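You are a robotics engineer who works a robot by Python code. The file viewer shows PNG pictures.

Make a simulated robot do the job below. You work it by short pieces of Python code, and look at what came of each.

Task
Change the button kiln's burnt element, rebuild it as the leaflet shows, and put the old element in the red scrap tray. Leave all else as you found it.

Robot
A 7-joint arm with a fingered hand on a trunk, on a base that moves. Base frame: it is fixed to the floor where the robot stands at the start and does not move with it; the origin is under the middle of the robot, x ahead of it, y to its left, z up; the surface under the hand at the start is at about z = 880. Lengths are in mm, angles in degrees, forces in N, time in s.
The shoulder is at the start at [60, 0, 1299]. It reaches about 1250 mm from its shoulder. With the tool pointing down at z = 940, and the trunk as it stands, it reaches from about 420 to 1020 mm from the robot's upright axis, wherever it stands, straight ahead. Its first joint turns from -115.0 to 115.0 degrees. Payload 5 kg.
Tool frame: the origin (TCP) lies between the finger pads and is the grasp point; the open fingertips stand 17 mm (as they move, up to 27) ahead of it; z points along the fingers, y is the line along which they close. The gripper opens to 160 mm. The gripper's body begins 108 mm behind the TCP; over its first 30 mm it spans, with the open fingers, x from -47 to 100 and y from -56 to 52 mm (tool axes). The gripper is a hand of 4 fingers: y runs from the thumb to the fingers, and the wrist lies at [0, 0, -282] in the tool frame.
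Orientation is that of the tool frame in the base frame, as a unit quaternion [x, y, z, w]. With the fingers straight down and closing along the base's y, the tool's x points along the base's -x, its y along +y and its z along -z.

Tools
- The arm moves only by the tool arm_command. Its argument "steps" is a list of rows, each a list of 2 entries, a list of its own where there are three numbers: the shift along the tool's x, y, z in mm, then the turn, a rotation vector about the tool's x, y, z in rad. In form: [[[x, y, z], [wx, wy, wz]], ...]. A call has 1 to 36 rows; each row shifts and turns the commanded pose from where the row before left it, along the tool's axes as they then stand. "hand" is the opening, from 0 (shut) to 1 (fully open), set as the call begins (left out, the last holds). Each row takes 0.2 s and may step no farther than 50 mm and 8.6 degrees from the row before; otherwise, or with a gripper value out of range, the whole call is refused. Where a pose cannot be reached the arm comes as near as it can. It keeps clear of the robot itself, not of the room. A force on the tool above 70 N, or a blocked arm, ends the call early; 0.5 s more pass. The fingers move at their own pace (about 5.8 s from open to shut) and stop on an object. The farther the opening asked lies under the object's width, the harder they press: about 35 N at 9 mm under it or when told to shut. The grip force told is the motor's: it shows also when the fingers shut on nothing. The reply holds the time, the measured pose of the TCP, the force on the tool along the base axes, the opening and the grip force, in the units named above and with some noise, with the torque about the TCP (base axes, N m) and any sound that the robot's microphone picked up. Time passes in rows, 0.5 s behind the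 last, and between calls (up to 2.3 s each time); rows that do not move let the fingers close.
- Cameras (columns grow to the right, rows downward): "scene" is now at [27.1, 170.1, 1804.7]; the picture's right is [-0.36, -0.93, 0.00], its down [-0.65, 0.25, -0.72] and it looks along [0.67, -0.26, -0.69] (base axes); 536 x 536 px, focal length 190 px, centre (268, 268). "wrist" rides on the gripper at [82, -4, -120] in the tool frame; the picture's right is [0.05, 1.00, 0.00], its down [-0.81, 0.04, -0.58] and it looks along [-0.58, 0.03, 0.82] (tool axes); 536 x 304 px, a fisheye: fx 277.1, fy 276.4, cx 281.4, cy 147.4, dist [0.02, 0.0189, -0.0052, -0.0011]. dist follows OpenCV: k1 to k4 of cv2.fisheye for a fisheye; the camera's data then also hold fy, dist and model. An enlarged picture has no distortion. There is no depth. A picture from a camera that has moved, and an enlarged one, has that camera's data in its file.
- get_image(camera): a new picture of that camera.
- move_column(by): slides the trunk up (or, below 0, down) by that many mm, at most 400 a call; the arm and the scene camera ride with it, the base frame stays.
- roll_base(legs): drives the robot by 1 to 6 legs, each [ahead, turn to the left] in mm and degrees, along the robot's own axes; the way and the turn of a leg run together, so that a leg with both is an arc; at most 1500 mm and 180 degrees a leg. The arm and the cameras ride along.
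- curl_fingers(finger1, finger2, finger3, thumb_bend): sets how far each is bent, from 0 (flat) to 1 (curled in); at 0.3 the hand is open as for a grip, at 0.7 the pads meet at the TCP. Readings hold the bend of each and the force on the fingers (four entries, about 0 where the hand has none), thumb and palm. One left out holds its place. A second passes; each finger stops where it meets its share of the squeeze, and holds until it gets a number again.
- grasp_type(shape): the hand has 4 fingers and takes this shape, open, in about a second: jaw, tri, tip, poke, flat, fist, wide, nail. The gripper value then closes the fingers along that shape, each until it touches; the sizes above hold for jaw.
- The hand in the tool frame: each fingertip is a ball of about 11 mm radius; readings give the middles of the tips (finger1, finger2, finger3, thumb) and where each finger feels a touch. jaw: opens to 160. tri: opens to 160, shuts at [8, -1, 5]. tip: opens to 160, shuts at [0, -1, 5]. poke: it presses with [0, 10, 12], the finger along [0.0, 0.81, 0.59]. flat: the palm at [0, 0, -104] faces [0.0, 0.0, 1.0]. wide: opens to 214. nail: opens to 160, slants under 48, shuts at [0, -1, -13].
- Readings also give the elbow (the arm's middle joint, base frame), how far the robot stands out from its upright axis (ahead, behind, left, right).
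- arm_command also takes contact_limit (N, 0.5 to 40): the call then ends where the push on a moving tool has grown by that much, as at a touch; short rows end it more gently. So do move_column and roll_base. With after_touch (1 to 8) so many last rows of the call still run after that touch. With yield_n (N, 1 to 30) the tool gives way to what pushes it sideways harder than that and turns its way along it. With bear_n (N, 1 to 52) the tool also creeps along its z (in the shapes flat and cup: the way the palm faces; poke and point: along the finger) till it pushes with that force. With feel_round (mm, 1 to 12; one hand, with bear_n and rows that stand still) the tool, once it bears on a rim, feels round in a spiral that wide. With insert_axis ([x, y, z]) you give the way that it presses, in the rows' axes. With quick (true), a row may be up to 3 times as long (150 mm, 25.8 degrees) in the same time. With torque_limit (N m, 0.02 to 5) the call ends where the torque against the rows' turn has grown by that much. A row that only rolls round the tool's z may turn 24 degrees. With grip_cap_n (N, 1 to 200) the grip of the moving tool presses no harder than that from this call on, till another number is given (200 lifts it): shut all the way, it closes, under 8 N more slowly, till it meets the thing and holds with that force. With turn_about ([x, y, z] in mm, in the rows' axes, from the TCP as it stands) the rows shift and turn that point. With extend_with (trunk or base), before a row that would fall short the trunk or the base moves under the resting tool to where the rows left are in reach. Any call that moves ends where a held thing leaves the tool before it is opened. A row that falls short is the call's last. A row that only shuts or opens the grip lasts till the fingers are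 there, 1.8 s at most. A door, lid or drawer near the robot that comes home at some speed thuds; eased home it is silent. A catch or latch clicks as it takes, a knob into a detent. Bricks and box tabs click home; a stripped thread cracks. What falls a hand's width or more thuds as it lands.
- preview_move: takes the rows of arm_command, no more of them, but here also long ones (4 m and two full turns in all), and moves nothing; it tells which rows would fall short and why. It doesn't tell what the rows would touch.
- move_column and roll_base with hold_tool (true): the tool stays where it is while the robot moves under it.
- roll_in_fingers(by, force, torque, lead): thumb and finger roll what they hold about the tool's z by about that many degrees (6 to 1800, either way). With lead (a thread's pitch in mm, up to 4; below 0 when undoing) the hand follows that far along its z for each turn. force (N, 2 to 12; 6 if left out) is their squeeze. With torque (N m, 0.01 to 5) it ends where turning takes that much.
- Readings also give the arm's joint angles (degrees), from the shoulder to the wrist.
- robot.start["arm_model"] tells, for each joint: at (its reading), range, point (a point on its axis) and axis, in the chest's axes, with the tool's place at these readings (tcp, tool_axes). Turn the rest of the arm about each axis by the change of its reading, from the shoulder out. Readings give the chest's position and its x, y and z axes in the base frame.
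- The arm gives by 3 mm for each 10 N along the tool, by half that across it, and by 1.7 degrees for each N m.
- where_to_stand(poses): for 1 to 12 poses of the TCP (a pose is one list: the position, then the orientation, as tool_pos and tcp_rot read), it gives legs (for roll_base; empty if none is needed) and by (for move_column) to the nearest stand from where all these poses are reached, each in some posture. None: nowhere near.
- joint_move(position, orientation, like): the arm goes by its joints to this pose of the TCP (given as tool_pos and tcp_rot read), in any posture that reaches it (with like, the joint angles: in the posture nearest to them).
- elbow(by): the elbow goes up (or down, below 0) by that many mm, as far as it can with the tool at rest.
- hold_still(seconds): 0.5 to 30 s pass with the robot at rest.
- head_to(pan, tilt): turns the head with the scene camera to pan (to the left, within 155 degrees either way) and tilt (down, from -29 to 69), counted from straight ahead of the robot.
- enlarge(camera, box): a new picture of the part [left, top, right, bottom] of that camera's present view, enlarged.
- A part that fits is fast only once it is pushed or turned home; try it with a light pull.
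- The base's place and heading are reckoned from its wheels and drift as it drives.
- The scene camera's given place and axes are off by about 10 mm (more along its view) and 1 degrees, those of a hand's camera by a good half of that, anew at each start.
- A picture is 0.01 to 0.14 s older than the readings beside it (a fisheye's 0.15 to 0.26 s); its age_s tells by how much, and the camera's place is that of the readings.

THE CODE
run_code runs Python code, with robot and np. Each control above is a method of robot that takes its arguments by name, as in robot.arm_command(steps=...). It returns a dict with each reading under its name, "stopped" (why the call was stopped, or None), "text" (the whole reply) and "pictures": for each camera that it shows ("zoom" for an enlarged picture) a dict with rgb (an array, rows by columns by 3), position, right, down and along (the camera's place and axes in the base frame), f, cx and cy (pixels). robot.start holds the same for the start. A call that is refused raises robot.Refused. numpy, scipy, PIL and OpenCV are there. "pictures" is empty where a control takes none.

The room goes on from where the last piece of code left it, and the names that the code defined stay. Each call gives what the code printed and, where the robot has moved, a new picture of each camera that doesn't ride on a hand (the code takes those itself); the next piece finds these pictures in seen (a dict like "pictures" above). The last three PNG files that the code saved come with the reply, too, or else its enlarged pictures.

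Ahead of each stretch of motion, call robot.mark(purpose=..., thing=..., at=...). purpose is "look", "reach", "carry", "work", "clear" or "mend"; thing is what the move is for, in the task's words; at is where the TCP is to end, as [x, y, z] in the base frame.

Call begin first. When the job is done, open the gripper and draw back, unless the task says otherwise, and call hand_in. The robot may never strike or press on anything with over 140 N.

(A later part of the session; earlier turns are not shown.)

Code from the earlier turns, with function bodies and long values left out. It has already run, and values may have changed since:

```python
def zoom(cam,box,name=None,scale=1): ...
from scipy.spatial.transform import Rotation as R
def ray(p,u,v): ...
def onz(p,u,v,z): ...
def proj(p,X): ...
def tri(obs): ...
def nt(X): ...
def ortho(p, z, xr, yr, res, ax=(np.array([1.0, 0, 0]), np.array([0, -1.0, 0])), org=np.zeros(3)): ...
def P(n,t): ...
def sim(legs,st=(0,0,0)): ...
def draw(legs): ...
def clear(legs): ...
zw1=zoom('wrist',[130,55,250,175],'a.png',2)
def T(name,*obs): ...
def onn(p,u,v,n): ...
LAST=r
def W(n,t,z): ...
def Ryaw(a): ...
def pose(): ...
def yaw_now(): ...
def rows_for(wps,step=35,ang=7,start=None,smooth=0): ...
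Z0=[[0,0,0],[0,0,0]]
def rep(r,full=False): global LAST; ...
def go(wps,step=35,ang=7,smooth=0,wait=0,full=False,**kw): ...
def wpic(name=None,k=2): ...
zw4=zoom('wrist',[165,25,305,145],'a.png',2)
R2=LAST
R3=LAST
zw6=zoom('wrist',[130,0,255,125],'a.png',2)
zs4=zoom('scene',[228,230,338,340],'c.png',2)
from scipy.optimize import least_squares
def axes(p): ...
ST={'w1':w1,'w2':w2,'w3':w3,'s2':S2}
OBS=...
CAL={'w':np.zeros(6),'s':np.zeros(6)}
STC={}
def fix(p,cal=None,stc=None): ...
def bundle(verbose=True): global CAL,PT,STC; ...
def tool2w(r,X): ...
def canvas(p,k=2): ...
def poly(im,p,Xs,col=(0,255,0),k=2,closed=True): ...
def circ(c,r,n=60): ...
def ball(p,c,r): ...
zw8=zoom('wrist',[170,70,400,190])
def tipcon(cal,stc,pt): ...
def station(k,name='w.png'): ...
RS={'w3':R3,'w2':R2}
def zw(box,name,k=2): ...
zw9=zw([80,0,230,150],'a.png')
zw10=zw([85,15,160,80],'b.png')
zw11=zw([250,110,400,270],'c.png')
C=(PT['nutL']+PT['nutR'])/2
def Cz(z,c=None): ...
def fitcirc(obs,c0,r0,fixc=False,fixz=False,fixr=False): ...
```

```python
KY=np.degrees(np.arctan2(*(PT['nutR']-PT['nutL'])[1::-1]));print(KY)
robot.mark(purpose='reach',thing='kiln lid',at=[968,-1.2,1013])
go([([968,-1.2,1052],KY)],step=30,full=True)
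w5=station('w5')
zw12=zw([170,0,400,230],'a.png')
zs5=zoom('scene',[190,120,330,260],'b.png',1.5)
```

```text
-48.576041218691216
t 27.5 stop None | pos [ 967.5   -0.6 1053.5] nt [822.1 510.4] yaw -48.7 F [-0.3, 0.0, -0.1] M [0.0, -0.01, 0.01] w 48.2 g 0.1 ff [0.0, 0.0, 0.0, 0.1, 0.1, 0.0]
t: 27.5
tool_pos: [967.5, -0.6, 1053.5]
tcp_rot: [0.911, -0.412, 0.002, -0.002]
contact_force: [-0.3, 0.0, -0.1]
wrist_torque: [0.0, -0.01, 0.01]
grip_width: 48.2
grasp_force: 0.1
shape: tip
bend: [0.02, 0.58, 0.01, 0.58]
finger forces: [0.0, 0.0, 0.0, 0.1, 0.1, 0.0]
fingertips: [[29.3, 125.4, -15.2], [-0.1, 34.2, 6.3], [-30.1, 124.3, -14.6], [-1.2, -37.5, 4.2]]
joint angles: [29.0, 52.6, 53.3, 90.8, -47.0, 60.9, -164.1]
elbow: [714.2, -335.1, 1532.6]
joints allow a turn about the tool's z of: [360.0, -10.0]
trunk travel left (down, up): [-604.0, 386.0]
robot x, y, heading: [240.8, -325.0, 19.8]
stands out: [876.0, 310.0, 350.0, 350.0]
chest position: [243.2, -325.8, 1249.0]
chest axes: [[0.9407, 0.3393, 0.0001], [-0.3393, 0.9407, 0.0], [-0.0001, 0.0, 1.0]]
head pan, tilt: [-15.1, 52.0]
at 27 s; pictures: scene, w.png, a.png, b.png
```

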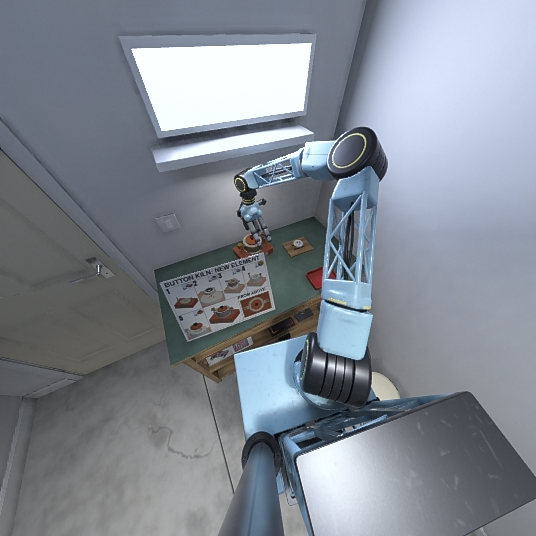

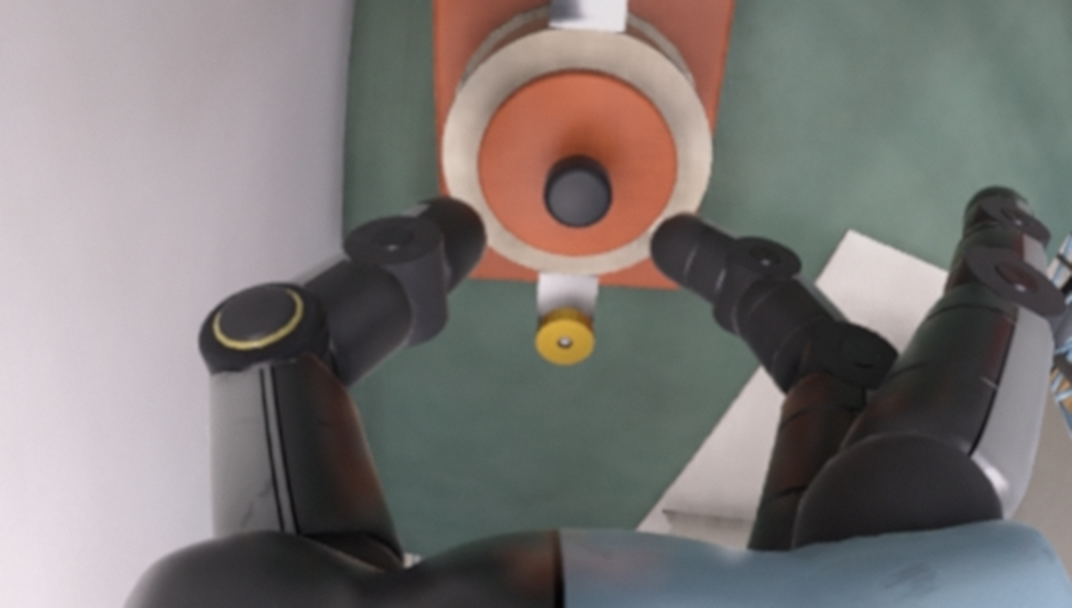

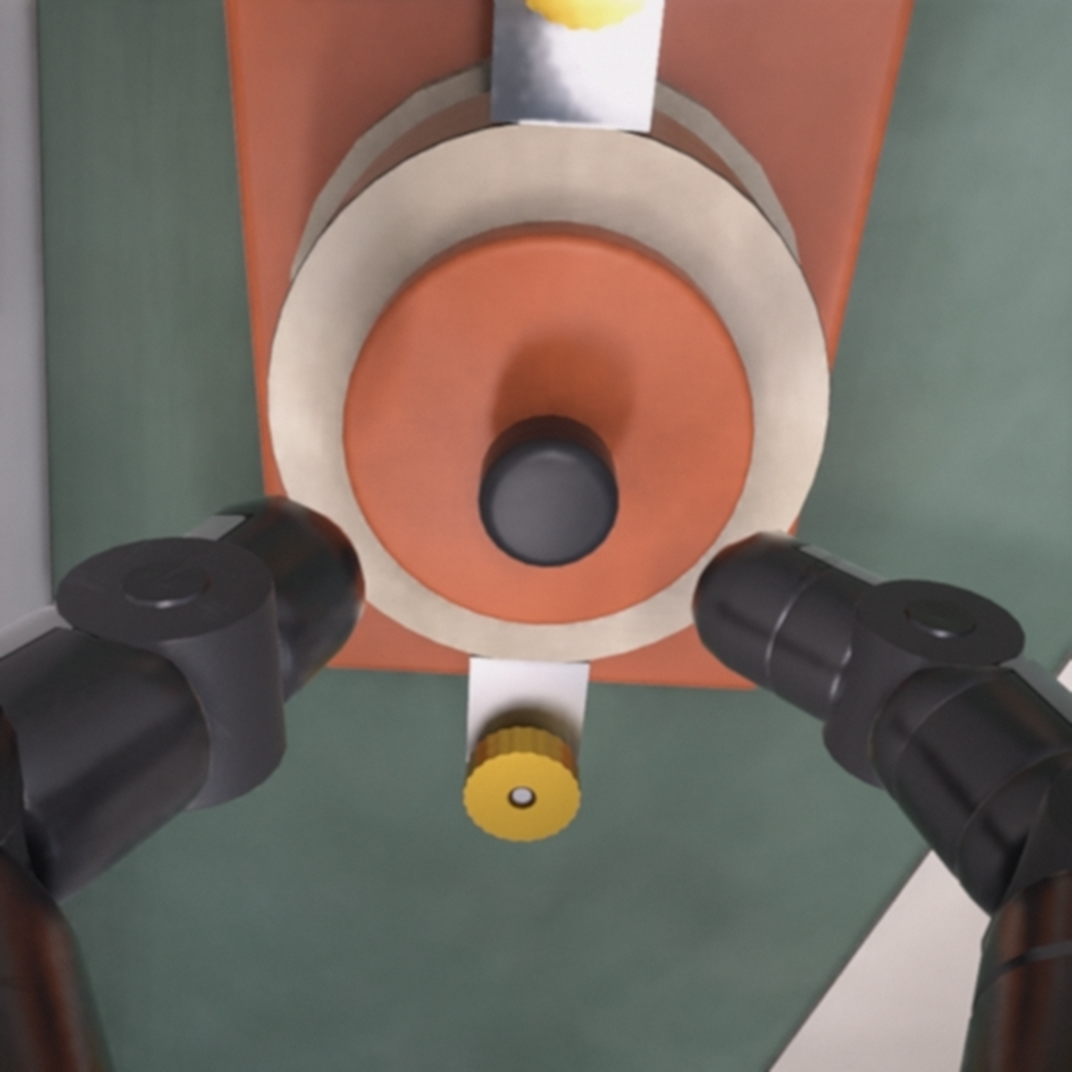

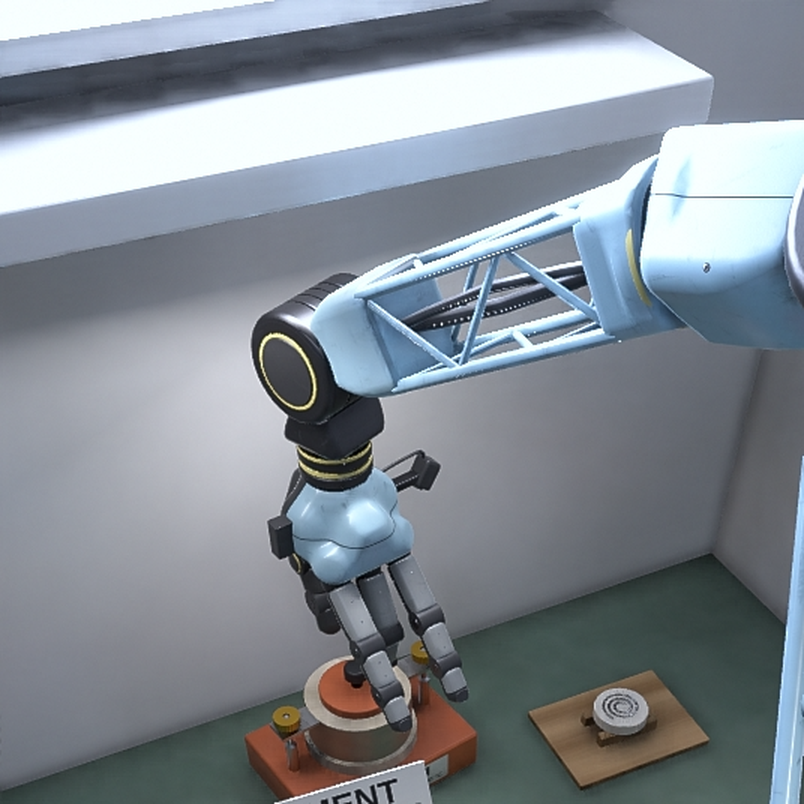

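```python
OBS['nutL'].append((zw12,522,795));OBS['earL_if'].append((zw12,588,663));OBS['earR_if'].append((zw12,650,131));OBS['earR_ib'].append((zw12,491,122))
OBS['earL_ib']=[(zw12,470,657),(zw4,718,820),(zw6,518,839),(zw1,639,686)];OBS['earL_if'].append((zw6,633,842))
bundle(False);print(PT['nutL'],PT['nutR'],STC['w5'])
print('knob',fitcirc([(zw12,[(479,497),(619,497),(548,566),(500,547),(598,547)])],Cz(1014),11,fixz=True))
go([([968,-1.2,1013.5],KY)],step=15,hand=0.22)
rep(robot.arm_command(steps=[Z0]*2,hand=0,grip_cap_n=12),True)
w6=station('w6')
zw13=zw([200,40,370,210],'a.png')
```

```text
cal [-0.01, 6.32, -8.1, -0.39, -0.57, -0.27] [5.65, -3.05, -4.88, -0.87, 0.21, -0.42] sd [0.66, 0.58, 1.35, 0.1, 0.1, 0.13] nutL sd [0.5 0.5 1.3] cost 53.01886128532334
[914.9  58.1 994.9] [1020.3  -62.4  995. ] [-0.4  0.4  0.4 -0.  -0.  -0. ]
knob (array([ 967.6,   -2.5, 1014. ]), np.float64(11.76), 0.08)
t 28.5 stop None | pos [ 968.6   -0.8 1013.6] nt [822.9 511.1] yaw -48.5 F [-0.1, -0.1, 2.9] M [0.04, -0.07, -0.03] w 33.6 g 0.1 ff [0.0, 0.4, 0.1, 0.0, 2.7, 0.1]
t 30.4 stop None | pos [ 968.2   -0.5 1014.3] nt [822.7 510.7] yaw -48.5 F [0.5, -0.6, 3.3] M [0.04, -0.03, 0.0] w 20.0 g 11.9 ff [0.0, 11.8, 0.0, 0.1, 13.0, 0.1]
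t: 30.4
tool_pos: [968.2, -0.5, 1014.3]
tcp_rot: [0.912, -0.411, -0.001, 0.0]
contact_force: [0.5, -0.6, 3.3]
mean force: [-0.29, -0.29, 4.6]
wrist_torque: [0.04, -0.03, 0.0]
grip_width: 20.0
grasp_force: 11.9
shape: tip
bend: [0.17, 0.65, 0.17, 0.66]
finger forces: [0.0, 11.8, 0.0, 0.1, 13.0, 0.1]
fingertips: [[31.1, 105.7, 1.3], [0.1, 22.0, 6.0], [-30.3, 107.2, -1.7], [0.0, -19.8, 3.3]]
touch: [-, [0.8, 15.0, 7.5], -, [1.4, -13.5, 7.9]]
joint angles: [27.8, 55.1, 51.3, 91.0, -48.6, 58.4, -163.2]
elbow: [725.9, -330.4, 1514.4]
joints allow a turn about the tool's z of: [360.0, -20.0]
trunk travel left (down, up): [-604.0, 386.0]
robot x, y, heading: [240.8, -325.0, 19.8]
stands out: [867.0, 310.0, 350.0, 350.0]
chest position: [243.2, -325.9, 1249.0]
chest axes: [[0.9407, 0.3393, 0.0001], [-0.3393, 0.9407, 0.0], [-0.0001, 0.0, 1.0]]
head pan, tilt: [-15.1, 52.0]
at 30 s; pictures: scene, w.png, a.png
```

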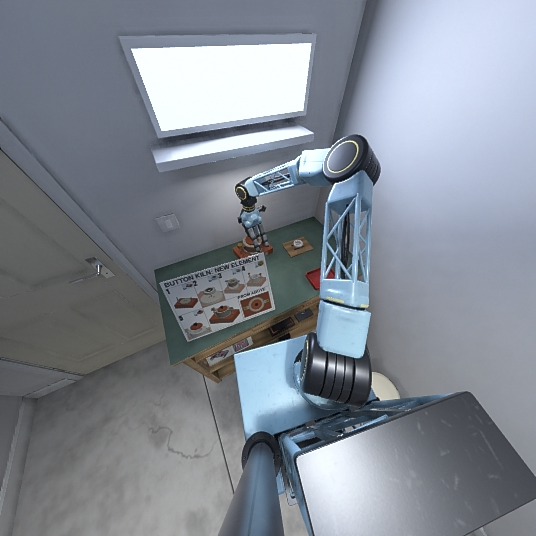

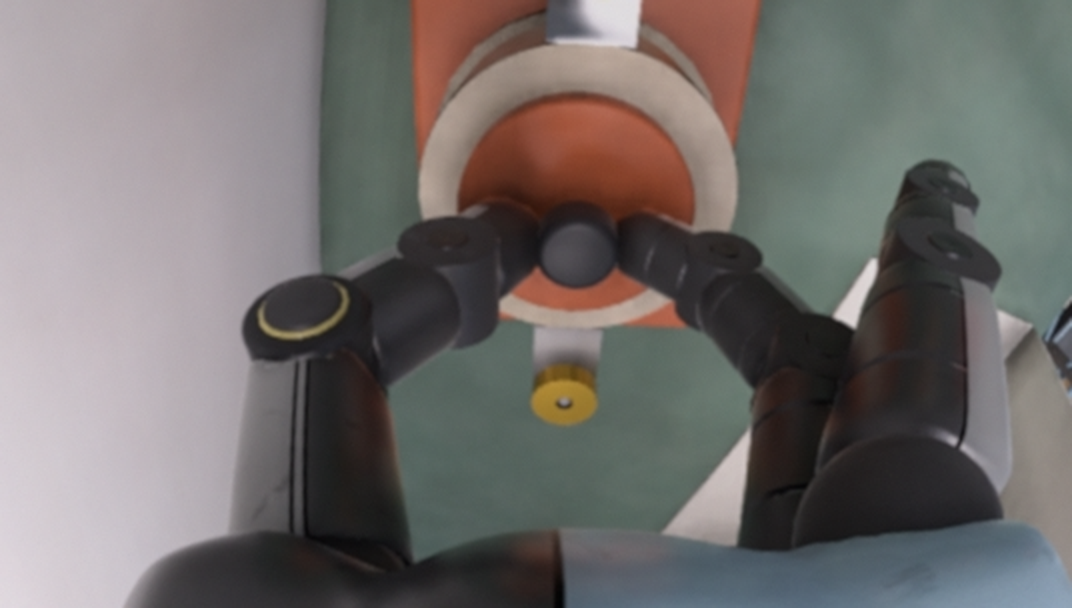

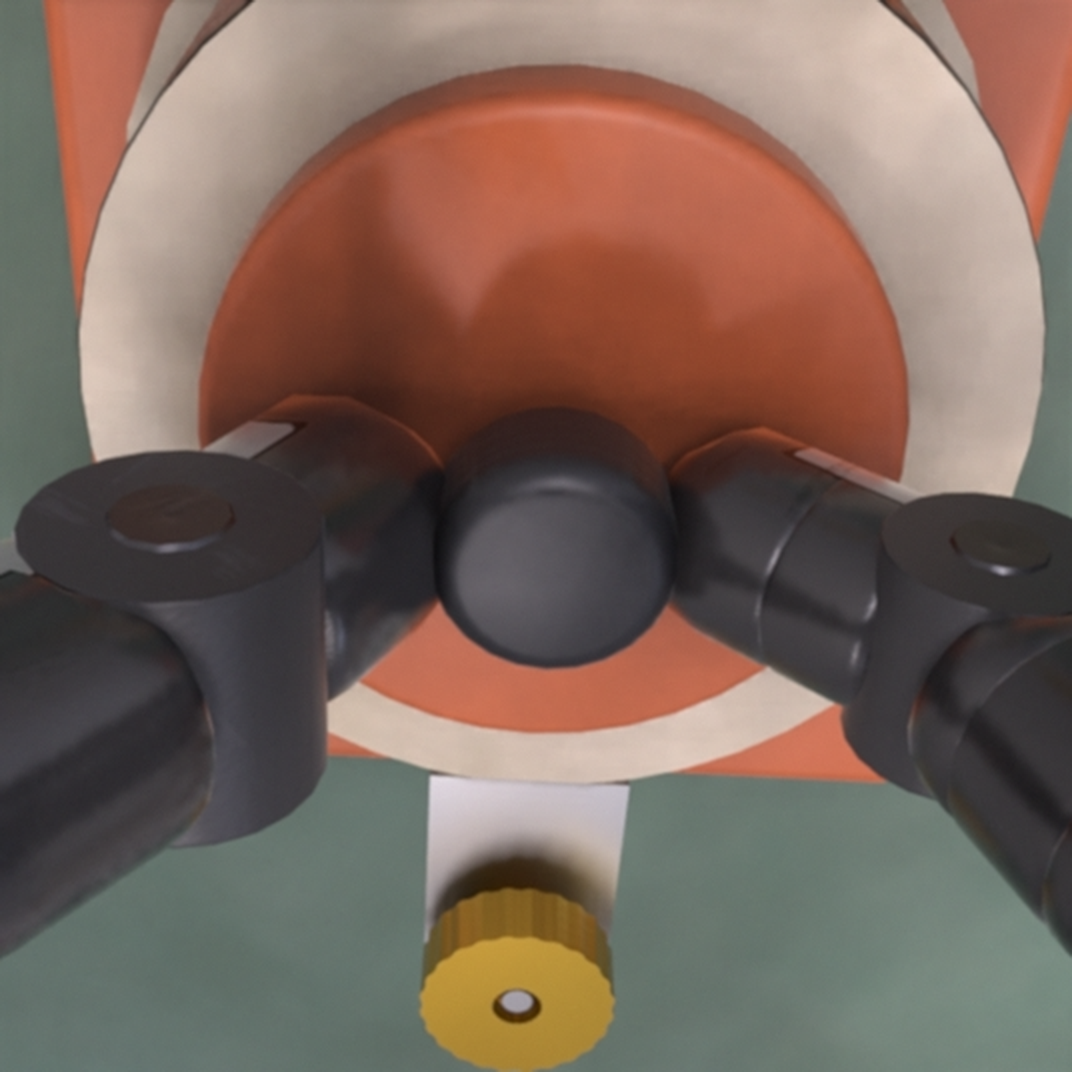

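```python
LOG=[LAST];LIDG=LAST
_rep=rep
def rep(r,full=False):
    LOG.append(r);_rep(r,full)
    if not full:
        print('   ',{k:r[k] for k in r if k in('mean force','touch','sound','sounds','heard')},'J7',r['joint angles'][-1])
        ex=[l for l in r['text'].split('\n') if l.split(':')[0] not in ('t','tool_pos','tcp_rot','contact_force','mean force','wrist_torque','grip_width','grasp_force','shape','bend','finger forces','fingertips','touch','joint angles','elbow',"joints allow a turn about the tool's z of",'trunk travel left (down, up)','robot x, y, heading','stands out','chest position','chest axes','head pan, tilt')]
        if ex: print('   ',ex)
    return r
robot.mark(purpose='carry',thing='kiln lid',at=W(815,320,915).tolist())
go([([968.2,-0.6,1026],KY,6),([968.2,-0.6,1052],KY,14)])
w7=station('w7')
zs6=zoom('scene',[230,215,280,265],'b.png',1.5)
```

```text
t 32.4 stop None | pos [ 966.4   -0.6 1051.3] nt [821.1 509.8] yaw -48.5 F [-0.1, -0.5, -2.3] M [0.0, 0.04, -0.01] w 19.1 g 12.2 ff [0.0, 9.6, 0.1, 0.0, 10.0, 0.0]
    {'touch': [None, [0.6, 12.7, 6.3], None, [1.5, -10.9, 5.3]]} J7 -164.1
at 32 s; pictures: scene, w.png, b.png
```

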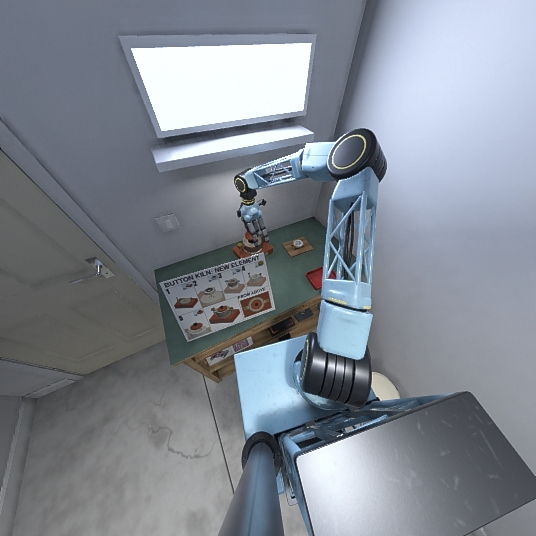

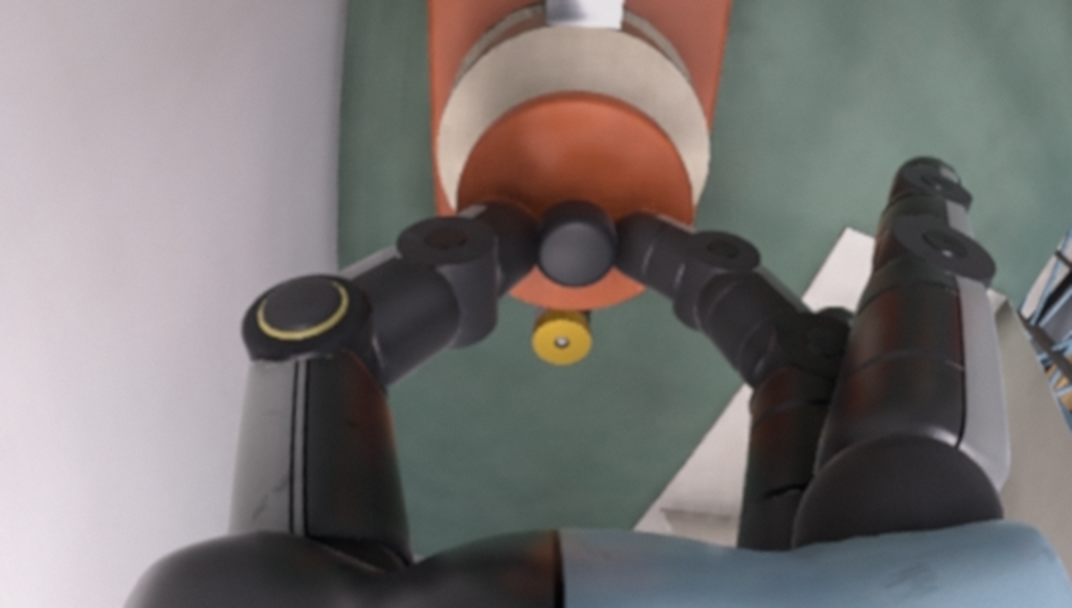

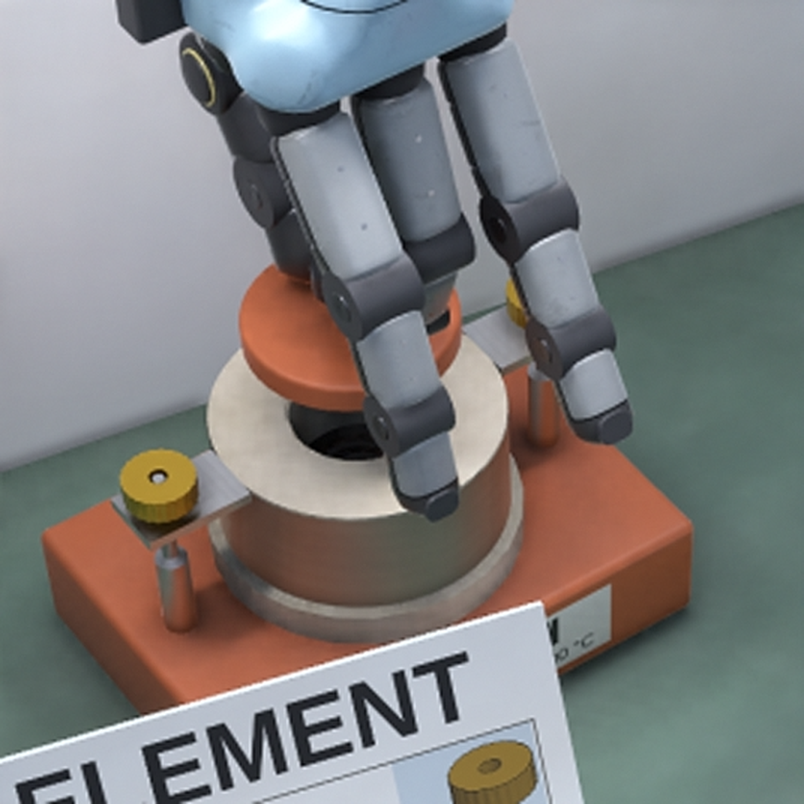

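```python
LP=W(815,305,0)
robot.mark(purpose='carry',thing='kiln lid',at=Cz(912,LP).tolist())
go([(W(815,335,1052),KY),(Cz(1015,LP),KY),(Cz(932,LP),KY,25)],step=35,smooth=1)
go([(Cz(900,LP),KY)],step=3,contact_limit=3)
w8=station('w8')
```

```text
t 35.1 stop None | pos [854.1 170.9 930.2] nt [816.  304.8] yaw -48.5 F [0.1, 0.6, -1.0] M [0.0, -0.01, -0.02] w 19.1 g 12.5 ff [0.0, 9.6, 0.1, 0.1, 9.9, 0.0]
    {'touch': [None, [1.8, 13.1, 7.0], None, [2.4, -11.3, 5.0]]} J7 -144.3
t 37.2 stop stopped in row 8: the force on the tool changed by as much as was asked; the commanded pose now lies on the row's line, as far along as the tool got | pos [854.3 169.7 915.2] nt [815.6 306. ] yaw -48.7 F [0.0, -0.3, 0.3] M [0.02, 0.01, -0.01] w 19.1 g 12.1 ff [0.1, 10.4, 0.1, 0.2, 10.7, 0.0]
    {'touch': [None, [0.4, 13.8, 7.4], None, [1.5, -11.0, 5.4]]} J7 -143.3
    ["stopped in row 8: the force on the tool changed by as much as was asked; the commanded pose now lies on the row's line, as far along as the tool got"]
at 37 s; pictures: scene, w.png
```

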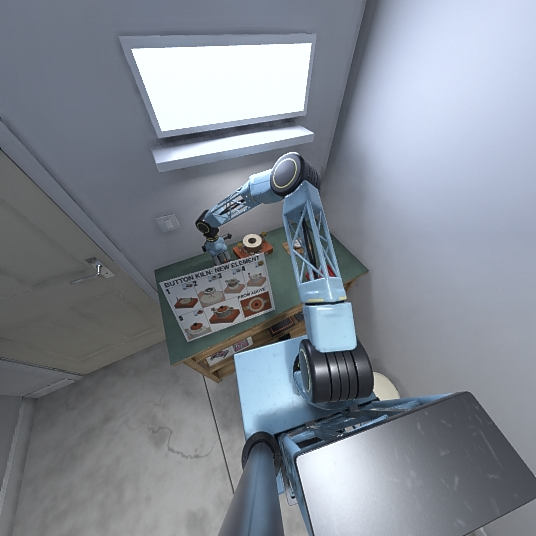

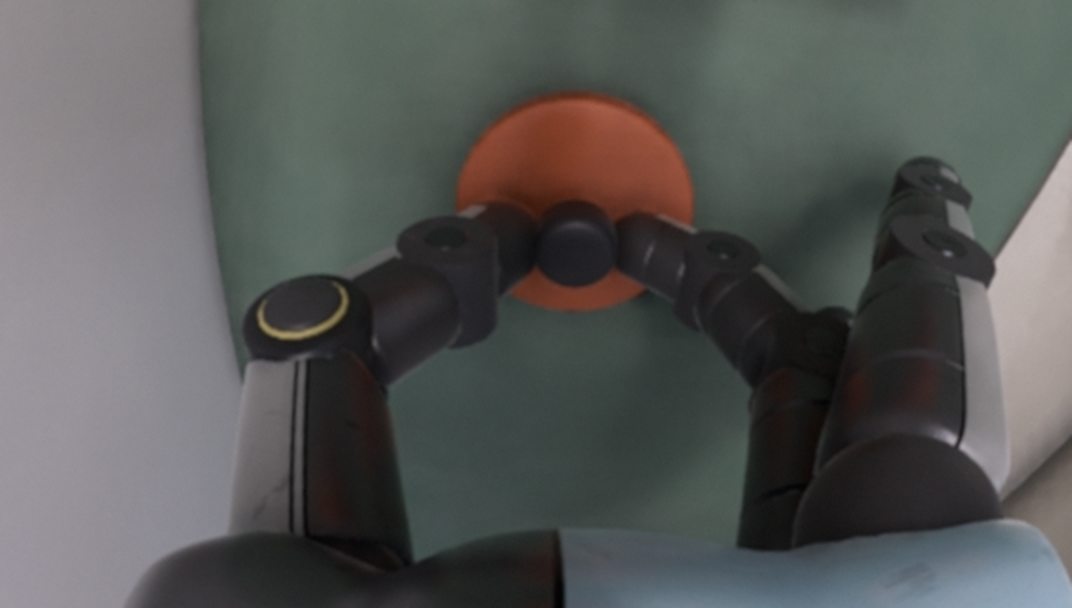

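```python
LIDP=LAST
robot.mark(purpose='clear',thing='kiln lid',at=Cz(1030,LP).tolist())
rep(robot.arm_command(steps=[Z0],hand=0.28))
robot.mark(purpose='reach',thing='left nut',at=Cz(997,PT['nutL']).tolist())
go([(Cz(960,LP),KY,22),(Cz(1040,LP),KY),(Cz(1040,PT['nutL']),KY),(Cz(1030,PT['nutL']),KY)],step=35,smooth=1)
w9=station('w9')
zw14=zw([210,30,370,190],'a.png')
```

```text
t 39.5 stop None | pos [854.5 170.  915.4] nt [815.9 305.8] yaw -48.7 F [0.8, -1.0, 0.9] M [-0.03, 0.06, 0.01] w 44.0 g 0.1 ff [0.1, 0.8, 0.0, 0.0, 0.0, 0.0]
    {'mean force': [0.05, -0.1, 0.79], 'touch': [None, [2.3, 31.8, 19.3], None, None]} J7 -143.4
t 42.2 stop None | pos [ 916.4   57.1 1030. ] nt [809.  434.4] yaw -48.5 F [0.4, 0.0, 0.6] M [0.01, 0.0, 0.01] w 44.5 g 0.0 ff [0.0, 0.0, 0.1, 0.0, 0.0, 0.1]
    {} J7 -156.7
at 42 s; pictures: scene, w.png, a.png
```

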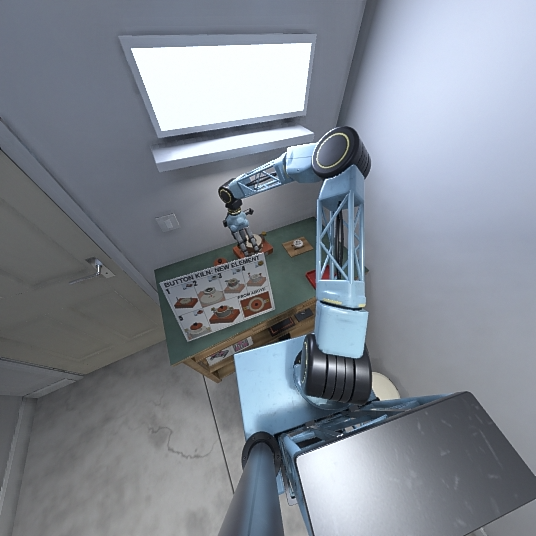

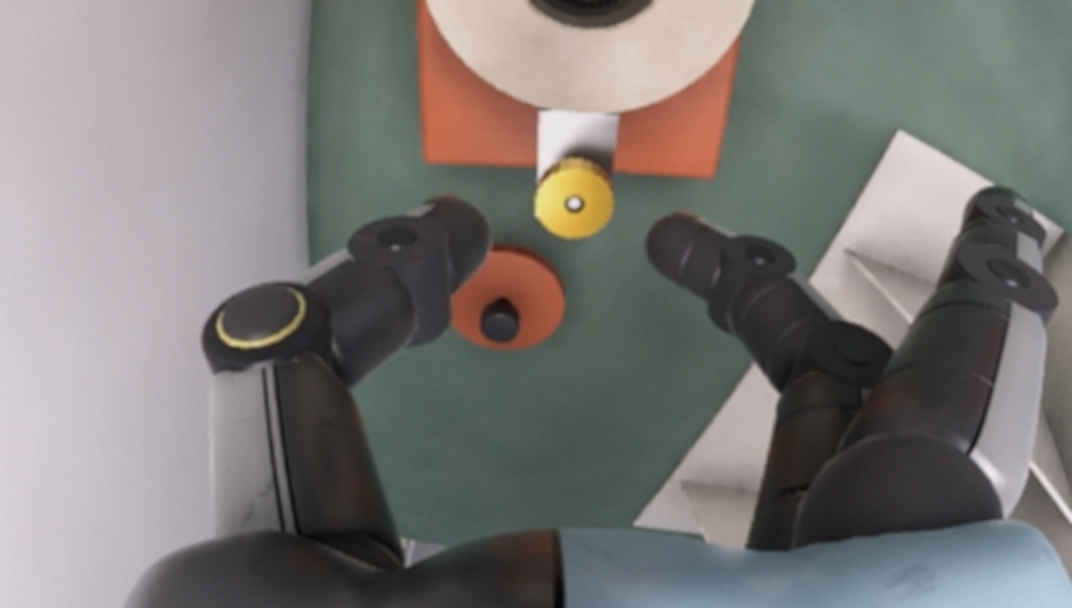

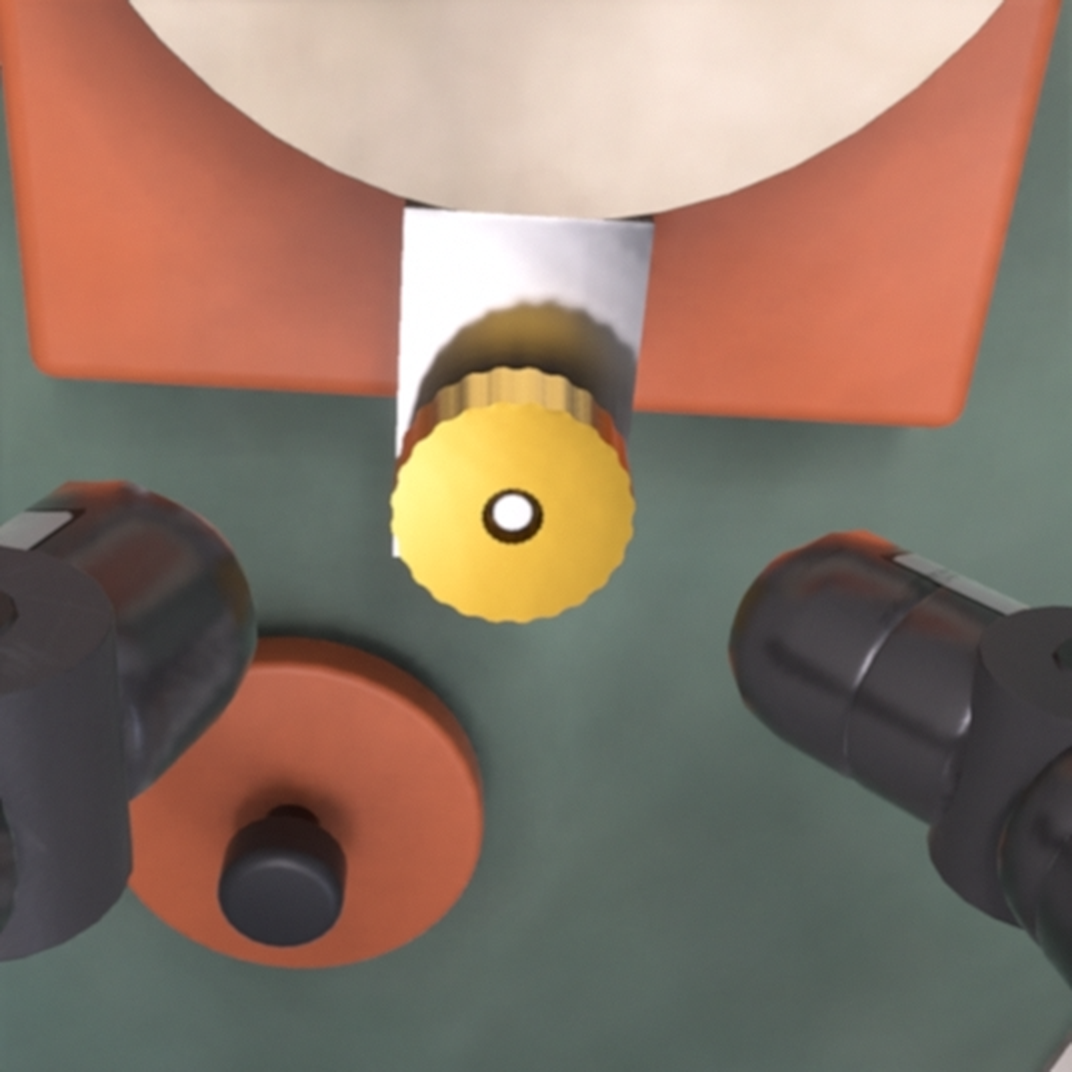

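```python
def w2tool(r,X): return R.from_quat(r['tcp_rot']).inv().apply(np.array(X)-np.array(r['tool_pos']))
OBS['nutL']+= [(zw13,517,1001),(zw14,513,511.5)];OBS['earL_if']+=[(zw13,630,786),(zw14,654,223)];OBS['earL_ib']+=[(zw13,430,775),(zw14,404,208)]
OBS['footR'].append((w9,898,130));OBS['footR'].append((w5,849,230))
bundle(False);print(PT['nutL'],PT['nutR'],PT['footR'],{k:np.round(v,2).tolist() for k,v in STC.items()})
k=fitcirc([(zw12,[(479,497),(619,497),(548,566),(500,547),(598,547)]),(zw13,[(435,560),(677,560),(553,668),(470,636),(640,636)]),(zw9,[(354,930),(380,976),(440,1000)]),(zw4,[(446,780),(498,828)])],Cz(1014),11);print(k,w2tool(LIDG,k[0]))
k=fitcirc([(zw12,[(344,430),(753,430),(545,623)]),(zw13,[(200,410),(908,410),(550,732)]),(zw9,[(273,800),(330,935)]),(zw4,[(357,710),(528,871)])],Cz(990),38);print(k,w2tool(LIDG,k[0]))
print('nut in tool',w2tool(LAST,onz(fix(zw14,stc={}),513/2,511.5/2,PT['nutL'][2])))
print(np.mean([[l['touch'][1],l['touch'][3]] for l in LOG[1:4]],0),np.mean([l['fingertips'] for l in LOG[1:4]],0))
```

```text
cal [-0.36, 6.17, -8.93, -0.42, -0.5, -0.36] [6.46, -2.47, -4.87, -0.83, 0.18, -0.5] sd [0.59, 0.56, 1.26, 0.09, 0.09, 0.12] nutL sd [0.4 0.4 1.2] cost 58.348551462286565
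[914.8  58.1 995.1] [1020.5  -62.3  995.3] [777.5 -73.4 877.8] {'s2': [0.01, -0.0, -0.01, -0.0, 0.0, -0.0], 'w1': [0.06, -0.02, 0.31, -0.01, -0.01, -0.03], 'w2': [-1.11, -0.63, -0.46, 0.04, -0.07, 0.06], 'w3': [0.21, -0.04, -0.64, 0.04, 0.03, -0.03], 'w4': [0.3, 0.36, 0.32, -0.04, 0.04, 0.0], 'w5': [-0.26, 0.72, 0.62, -0.06, -0.03, 0.0], 'w6': [-0.27, 0.27, -0.06, -0.02, -0.02, -0.0], 'w9': [-0.1, -0.66, -0.17, 0.04, -0.0, -0.01]}
(array([ 967.6,   -1.8, 1014.1]), np.float64(11.58), 0.74) [0.6 1.3 0.2]
(array([967.7,  -1.8, 991.1]), np.float64(37.46), 0.73) [ 0.7  1.2 23.2]
nut in tool [-2.7  0.7 34.9]
[[  0.9  13.2   6.9]
 [  1.8 -11.1   5.2]] [[ 29.2 105.7  -0.2]
 [ -0.2  20.8   5.8]
 [-30.2  94.7   5.7]
 [ -0.1 -19.5   3.8]]
at 42 s; pictures: none, as the robot has not moved
```

```python
def at(c,z,yaw=None,off=(-0.5,-1.0)):
    # TCP position such that point c lies at tool xy = off
    yaw=KY if yaw is None else yaw
    p=Cz(z,c)-Ryaw(yaw).apply([off[0],off[1],0]);return p
NL=PT['nutL'].copy();NR=PT['nutR'].copy()
go([(at(NL,998.7),KY)],step=11,hand=0.22)
print(w2tool(LAST,NL))
w10=station('w10');zw15=zw([230,65,345,180],'a.png')
print('nut in tool',w2tool(LAST,NL))
```

```text
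t 43.3 stop None | pos [911.1  59.5 997.1] nt [805.8 429.6] yaw -48.5 F [-0.6, 0.2, 0.1] M [0.03, 0.0, 0.01] w 35.2 g 0.0 ff [0.0, 0.0, 0.0, 0.0, 0.1, 0.1]
    {} J7 -155.4
[ 3.5 -1.9  2. ]
nut in tool [ 3.5 -1.9  2. ]
at 43 s; pictures: scene, w.png, a.png
```

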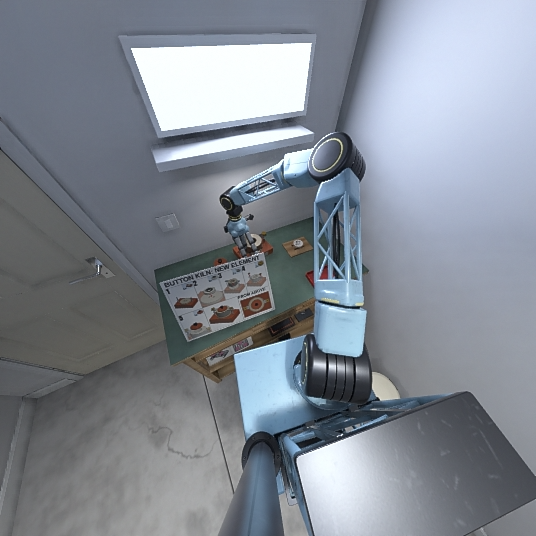

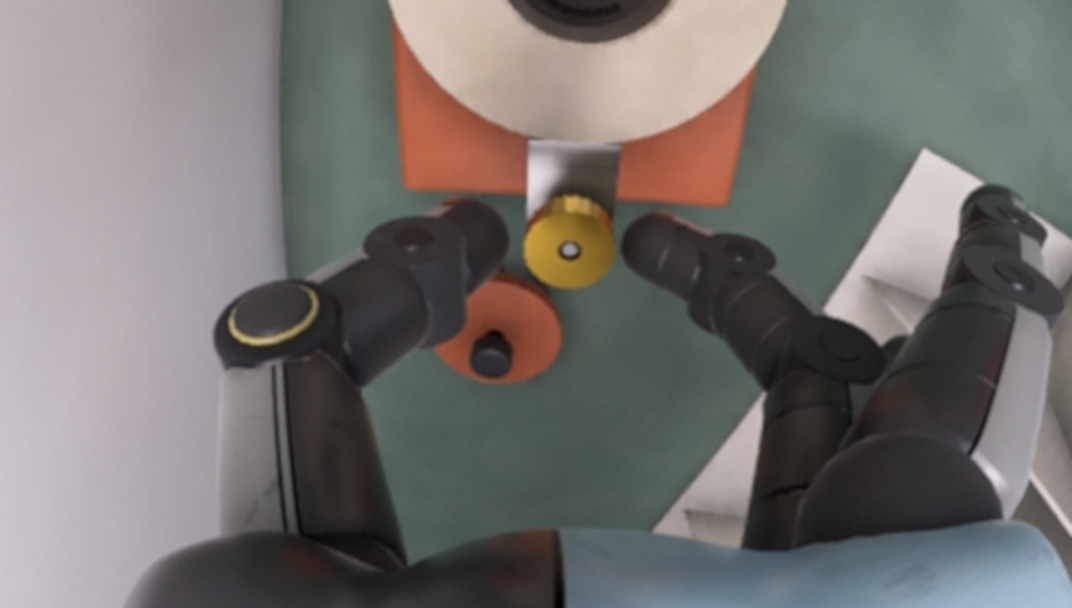

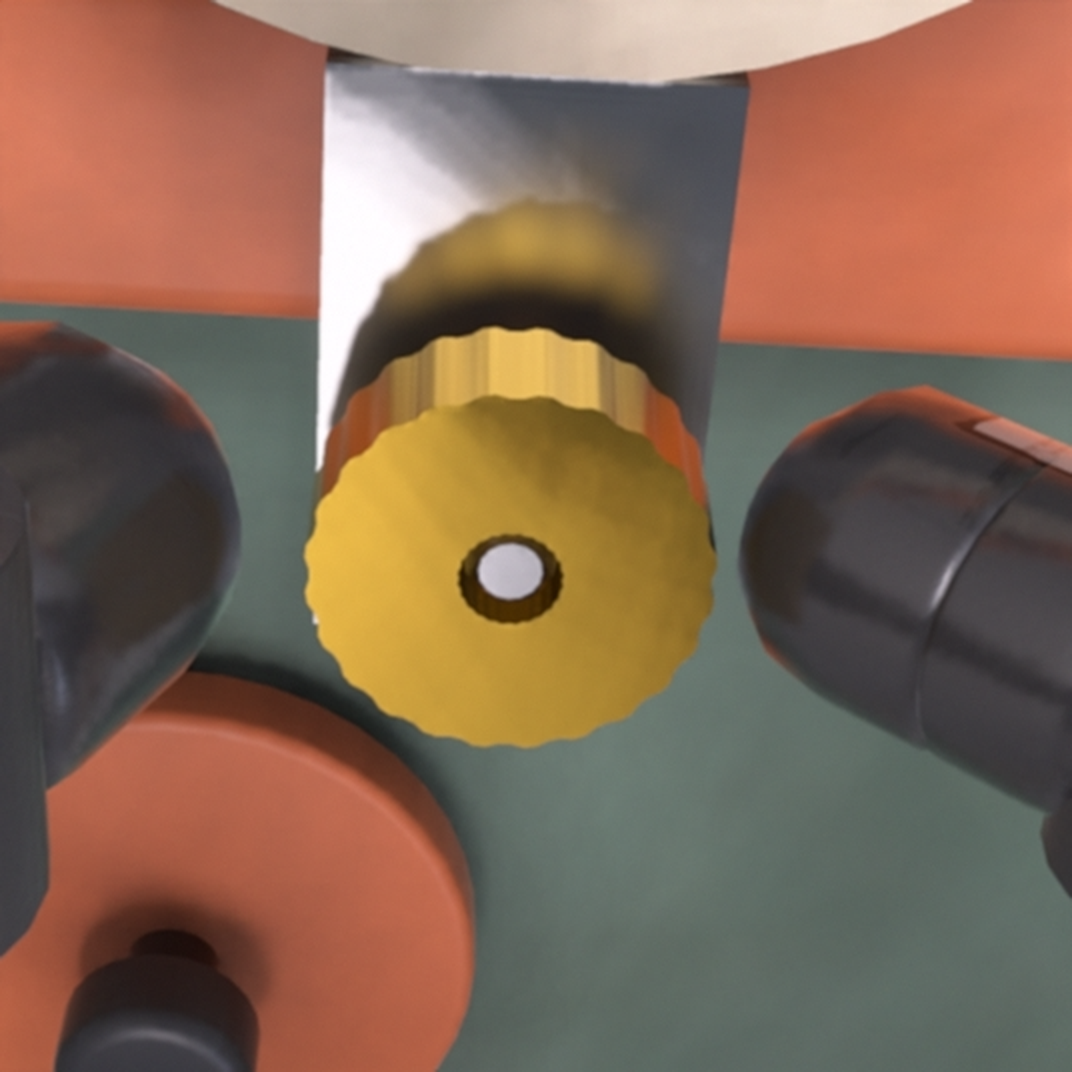

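```python
X=onz(fix(zw15,stc={}),510.5/2,571.5/2,NL[2]);print(X,w2tool(LAST,X))
r_=robot.get_image(camera='wrist');print(r_.keys(),r_.get('tool_pos'),r_.get('t'))
for k in RS: print(k,w2tool(RS[k],ST[k]['position']))
for l in LOG: print(l['t'],l['tool_pos'],l['tcp_rot'],l['chest position'],l['joint angles'])
```

```text
[914.   58.  995.1] [ 3.1 -1.2  2. ]
dict_keys(['stopped', 'text', 'taken', 'pictures']) None None
w3 [  80.7   -6.2 -120.6]
w2 [  80.2   -4.2 -119.6]
w4 [  81.5   -6.  -121.8]
w5 [  83.5   -5.8 -121. ]
w6 [  80.8   -5.  -120.2]
w7 [  83.    -4.3 -119.2]
w8 [  80.2   -5.5 -119.3]
w9 [  78.9   -5.5 -120. ]
w10 [  83.5   -5.5 -120.9]
30.4 [968.2, -0.5, 1014.3] [0.912, -0.411, -0.001, 0.0] [243.2, -325.9, 1249.0] [27.8, 55.1, 51.3, 91.0, -48.6, 58.4, -163.2]
32.4 [966.4, -0.6, 1051.3] [0.912, -0.411, -0.001, 0.001] [243.4, -325.8, 1248.8] [29.1, 53.2, 53.6, 90.5, -47.2, 61.4, -164.1]
35.1 [854.1, 170.9, 930.2] [0.912, -0.411, -0.002, 0.002] [243.0, -325.8, 1249.3] [9.8, 60.6, 47.3, 91.6, -53.2, 52.9, -144.3]
37.2 [854.3, 169.7, 915.2] [0.911, -0.412, 0.002, -0.001] [243.4, -325.7, 1249.3] [9.3, 61.2, 46.2, 92.1, -54.4, 51.3, -143.3]
39.5 [854.5, 170.0, 915.4] [0.911, -0.412, 0.002, -0.001] [243.4, -325.7, 1249.3] [9.3, 61.2, 46.2, 92.0, -54.3, 51.4, -143.4]
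42.2 [916.4, 57.1, 1030.0] [0.912, -0.411, -0.001, 0.0] [243.3, -325.9, 1248.6] [23.6, 52.6, 52.3, 94.3, -47.7, 58.0, -156.7]
43.3 [911.1, 59.5, 997.1] [0.912, -0.411, -0.001, 0.001] [243.3, -325.7, 1248.6] [22.5, 54.4, 50.4, 95.1, -49.4, 55.5, -155.4]
at 43 s; pictures: none, as the robot has not moved
```

```python
CO=np.array([81.7,-4.3,-120.2])
A0=R.concatenate([R.from_quat(RS[k]['tcp_rot']).inv()*R.from_matrix(axes(ST[k])) for k in RS]);A0m=A0.mean()
print(np.degrees((A0*A0m.inv()).as_rotvec()).round(2).tolist())
def campose(p):
    Q=R.from_matrix(axes(p))*A0m.inv();return np.array(p['position'])-Q.apply(CO),Q
_pc={}
def pose():
    if _pc.get('t')!=LAST['t']:
        _pc['t']=LAST['t'];_pc['p']=campose(wpic())
    return _pc['p'][0].copy(),_pc['p'][1]
def t2w(k,X): p,Q=campose(ST[k]);return p+Q.apply(X)
def w2t(k,X): p,Q=campose(ST[k]);return Q.inv().apply(np.array(X)-p)
def tipcon(cal,stc,pt):
    e=[]
    q=fix(zw8,cal,{})
    for X,uv in [([0,34.6,6.3],(792,524)),([0,-37.1,4.2],(256,497))]:
        e+=list((proj(q,t2w('w3',X))*2-uv)/5.)
    q=fix(zs4,cal,stc)
    for X,uv in [([30,124.4,-14.7],(350+826/2.5,534/2.5)),([-30,124.4,-14.7],(350+577/2.5,672/2.5)),([0,-37.1,4.2],(350+196/2.5,190/2.5))]:
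        e+=list((proj(q,t2w('w3',X))*2-uv)/3.)
    e.append((pt['nutL'][2]-997.6)/1.2)
    return np.array(e)
EXTRA=[tipcon]
OBS['nutL']+=[(zw15,510.5,571.5)];OBS['earL_if']+=[(zw15,749,88)];OBS['earL_ib']+=[(zw15,325,63)]
bundle()
print(tipcon(CAL,STC,PT))
NL=PT['nutL'].copy();NR=PT['nutR'].copy()
print(w2t('w10',NL),w2t('w10',onz(fix(zw15,stc={}),510.5/2,571.5/2,NL[2])))
for k in RS: print(k,campose(ST[k])[0],np.degrees((Ryaw(KY).inv()*campose(ST[k])[1]).as_rotvec()).round(2).tolist())
```

```text
[[-0.03, -0.11, 0.06], [-0.01, -0.01, 0.0], [0.04, -0.05, -0.1], [0.02, 0.19, -0.11], [0.08, 0.11, 0.09], [-0.01, -0.03, 0.04], [-0.03, -0.01, -0.07], [-0.09, -0.06, 0.09], [0.05, -0.03, -0.01]]
nutL [915.   58.6 997.2] [808.6 432.4] [0.4 0.4 1.8 1.2 0.7 0.5 0.7]
nutR [1020.7  -61.3  997.3] [835.3 590. ] [1.9 0.9 1.2 0.3]
earL_f [896.5  59.8 983.7] [793.6 421.7] [0.8 0.8]
earR_f [1019.5  -79.5  983.6] [824.7 604.9] [0.7 1.3 1.2]
earL_if [923.3  29.7 983.9] [800.4 461.4] [0.5 1.3 0.5 1.7 1.2 0.5 0.8]
labTL [876.2  -2.4 915.2] [743.5 463.8] [0.5 1.6 0.9 0.2]
labTR [955.1 -92.1 915.4] [763.3 581.7] [0.9 1.7 0.8 1.  0.8]
labBL [875.2  -2.4 886.2] [742.7 463.3] [0.5 2.  3.1]
labBR [954.8 -92.6 885.8] [762.7 581.9] [0.1 2.2 1.  0.9 0.8]
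kFL [852.1  27.5 921.4] [738.8 425.7] [1.3 1.3 2.1 2.8]
kFR [ 981.5 -119.9  921.5] [771.1 619.2] [3.3 3.2 1.1 2.4]
kBL [954.2 117.9 921.5] [873.2 402.7] [0.2 1.  1.7 2.6]
kBR [1084.4  -29.6  921.3] [906.1 596.6] [1.7 1.8 4.2 1.8]
bFL [ 951.5 -232.6  883.6] [686.2 699.2] [0.8 0.  0.6 0.5]
bFR [1031.9 -369.7  883.7] [682.2 858.1] [0.4 0.9]
bBR [1135.6 -309.9  883.5] [802.  861.9] [0.9 0.5 1.7]
bBL [1054.  -172.   883.7] [805.3 701.7] [0.5 0.5 1.1]
leafTR [ 742.7  -90.5 1142.5] [583.6 468.3] [1.1 2.1 1.4 2.1]
footR [778.  -73.  880.1] [622.8 472. ] [1.  0.7 1.3 0.2 0.4 1.3]
footL [589.1 299.1 880. ] [658.3  56.2] [1.7 2.  0.8]
gus [731.7  -4.5 882.3] [619.6 389.4] [0.3 0.9 0.4]
tabFL [321.5 251.8 874.9] [406.  -44.6] [0.9 0.8 0.9]
earR_b [1038.4  -62.9  985.3] [849.6 600.7] [0.1 0.1]
earR_if [992.6 -49.5 984.6] [817.6 565.2] [0.2 1.4 1.4 2.1]
earR_ib [1012.2  -32.4  984.7] [843.3 561. ] [0.1 0.2 0.1]
earL_ib [942.8  46.7 984. ] [826.  457.1] [0.6 2.4 0.9 1.5 0.7 0.4 0.6]
cal [-1.49, 7.38, -10.16, -0.44, -0.4, -0.44] [5.27, -3.55, -2.72, -0.81, 0.19, -0.58] sd [0.48, 0.51, 0.92, 0.08, 0.08, 0.11] nutL sd [0.4 0.4 0.8] cost 51.64207609728558
{'s2': [0.01, -0.01, -0.0, -0.0, 0.0, -0.0], 'w1': [0.32, -0.07, 0.35, -0.0, 0.02, -0.02], 'w10': [-0.22, -0.25, -0.39, 0.02, -0.01, 0.0], 'w2': [-0.72, -0.51, -0.26, 0.03, -0.05, 0.06], 'w3': [0.14, -0.13, -0.67, 0.04, 0.01, -0.03], 'w4': [0.2, 0.35, 0.24, -0.04, 0.03, -0.0], 'w5': [-0.16, 0.86, 0.7, -0.06, -0.02, 0.0], 'w6': [-0.14, 0.44, -0.01, -0.03, -0.01, -0.01], 'w9': [0.18, -0.58, -0.05, 0.04, 0.01, -0.0]}
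[ 0.2 -0.5  0.7  1.   0.2  0.5  0.6  0.2  1.1 -0.6 -0.4]
[ 1.5 -1.1  0.7] [ 1.2 -0.8  0.7]
w3 [ 883.1 -139.8 1244.5] [-0.14, -0.07, 1.39]
w2 [ 813.6  -57.9 1269.2] [0.16, 0.05, 76.4]
w4 [ 884.5 -141.  1076.7] [-0.11, -0.11, 1.38]
w5 [ 969.9   -1.3 1054. ] [0.32, 0.31, -0.02]
w6 [ 968.5    0.7 1014.1] [0.03, 0.01, 0.03]
w7 [ 967.2   -1.5 1050.3] [-0.16, -0.08, -0.02]
w8 [854.1 171.5 914.3] [0.16, 0.15, 0.03]
w9 [ 915.3   60.  1029.9] [-0.14, -0.17, 0.03]
w10 [913.2  59.  997.8] [-0.1, -0.09, -0.07]
at 43 s; pictures: none, as the robot has not moved
```

```python
robot.mark(purpose='work',thing='left nut',at=Cz(1010,NL).tolist())
rep(robot.arm_command(steps=[[[1.2,0,0],[0,0,0]]],hand=0.185))
rep(robot.roll_in_fingers(by=-360,lead=-1.5,force=8),True)
w11=station('w11');zw16=zw([230,65,345,180],'a.png')
zs6=zoom('scene',[230,220,275,265],'b.png',1.5)
print(w2t('w11',NL))
```

```text
t 44.0 stop None | pos [913.9  57.3 996.6] nt [807.  432.9] yaw -48.6 F [0.3, 0.1, 0.1] M [0.03, 0.03, 0.01] w 30.8 g 0.1 ff [0.1, 0.3, 0.0, 0.0, 0.2, 0.1]
    {'touch': [None, [0.5, 13.0, 5.1], None, None]} J7 -155.5
t 72.7 stop the grip shut on nothing | pos [ 913.9   61.2 1005.3] nt [809.1 429.6] yaw -148.8 F [1.8, 2.2, -0.1] M [0.01, -0.01, 0.02] w 5.5 g 7.5 ff [0.1, 0.0, 0.0, 0.0, 3.8, 0.0]
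t: 72.7
tool_pos: [913.9, 61.2, 1005.3]
tcp_rot: [-0.269, 0.963, 0.003, 0.014]
contact_force: [1.8, 2.2, -0.1]
mean force: [2.95, 1.23, 0.19]
wrist_torque: [0.01, -0.01, 0.02]
grip_width: 5.5
grasp_force: 7.5
shape: tip
bend: [0.27, 0.73, 0.18, 0.66]
finger forces: [0.1, 0.0, 0.0, 0.0, 3.8, 0.0]
fingertips: [[30.2, 94.0, 3.8], [-0.4, 2.2, 4.3], [-30.0, 103.0, 2.0], [-0.5, -18.8, 2.5]]
touch: [-, -, -, [5.1, -11.7, 3.7]]
joint angles: [8.1, 44.3, 27.2, 96.2, -27.2, 44.4, -69.7]
elbow: [665.1, -207.7, 1576.5]
trunk travel left (down, up): [-604.0, 386.0]
robot x, y, heading: [240.8, -325.0, 19.8]
stands out: [821.0, 310.0, 350.0, 350.0]
chest position: [243.5, -325.6, 1248.6]
chest axes: [[0.9407, 0.3393, -0.0003], [-0.3393, 0.9407, -0.0001], [0.0002, 0.0002, 1.0]]
head pan, tilt: [-15.1, 52.0]
fingers rolled: -64.0
strokes: 2
stopped: the grip shut on nothing
[ 0.2 -3.6  8.3]
at 73 s; pictures: scene, w.png, a.png, b.png
```

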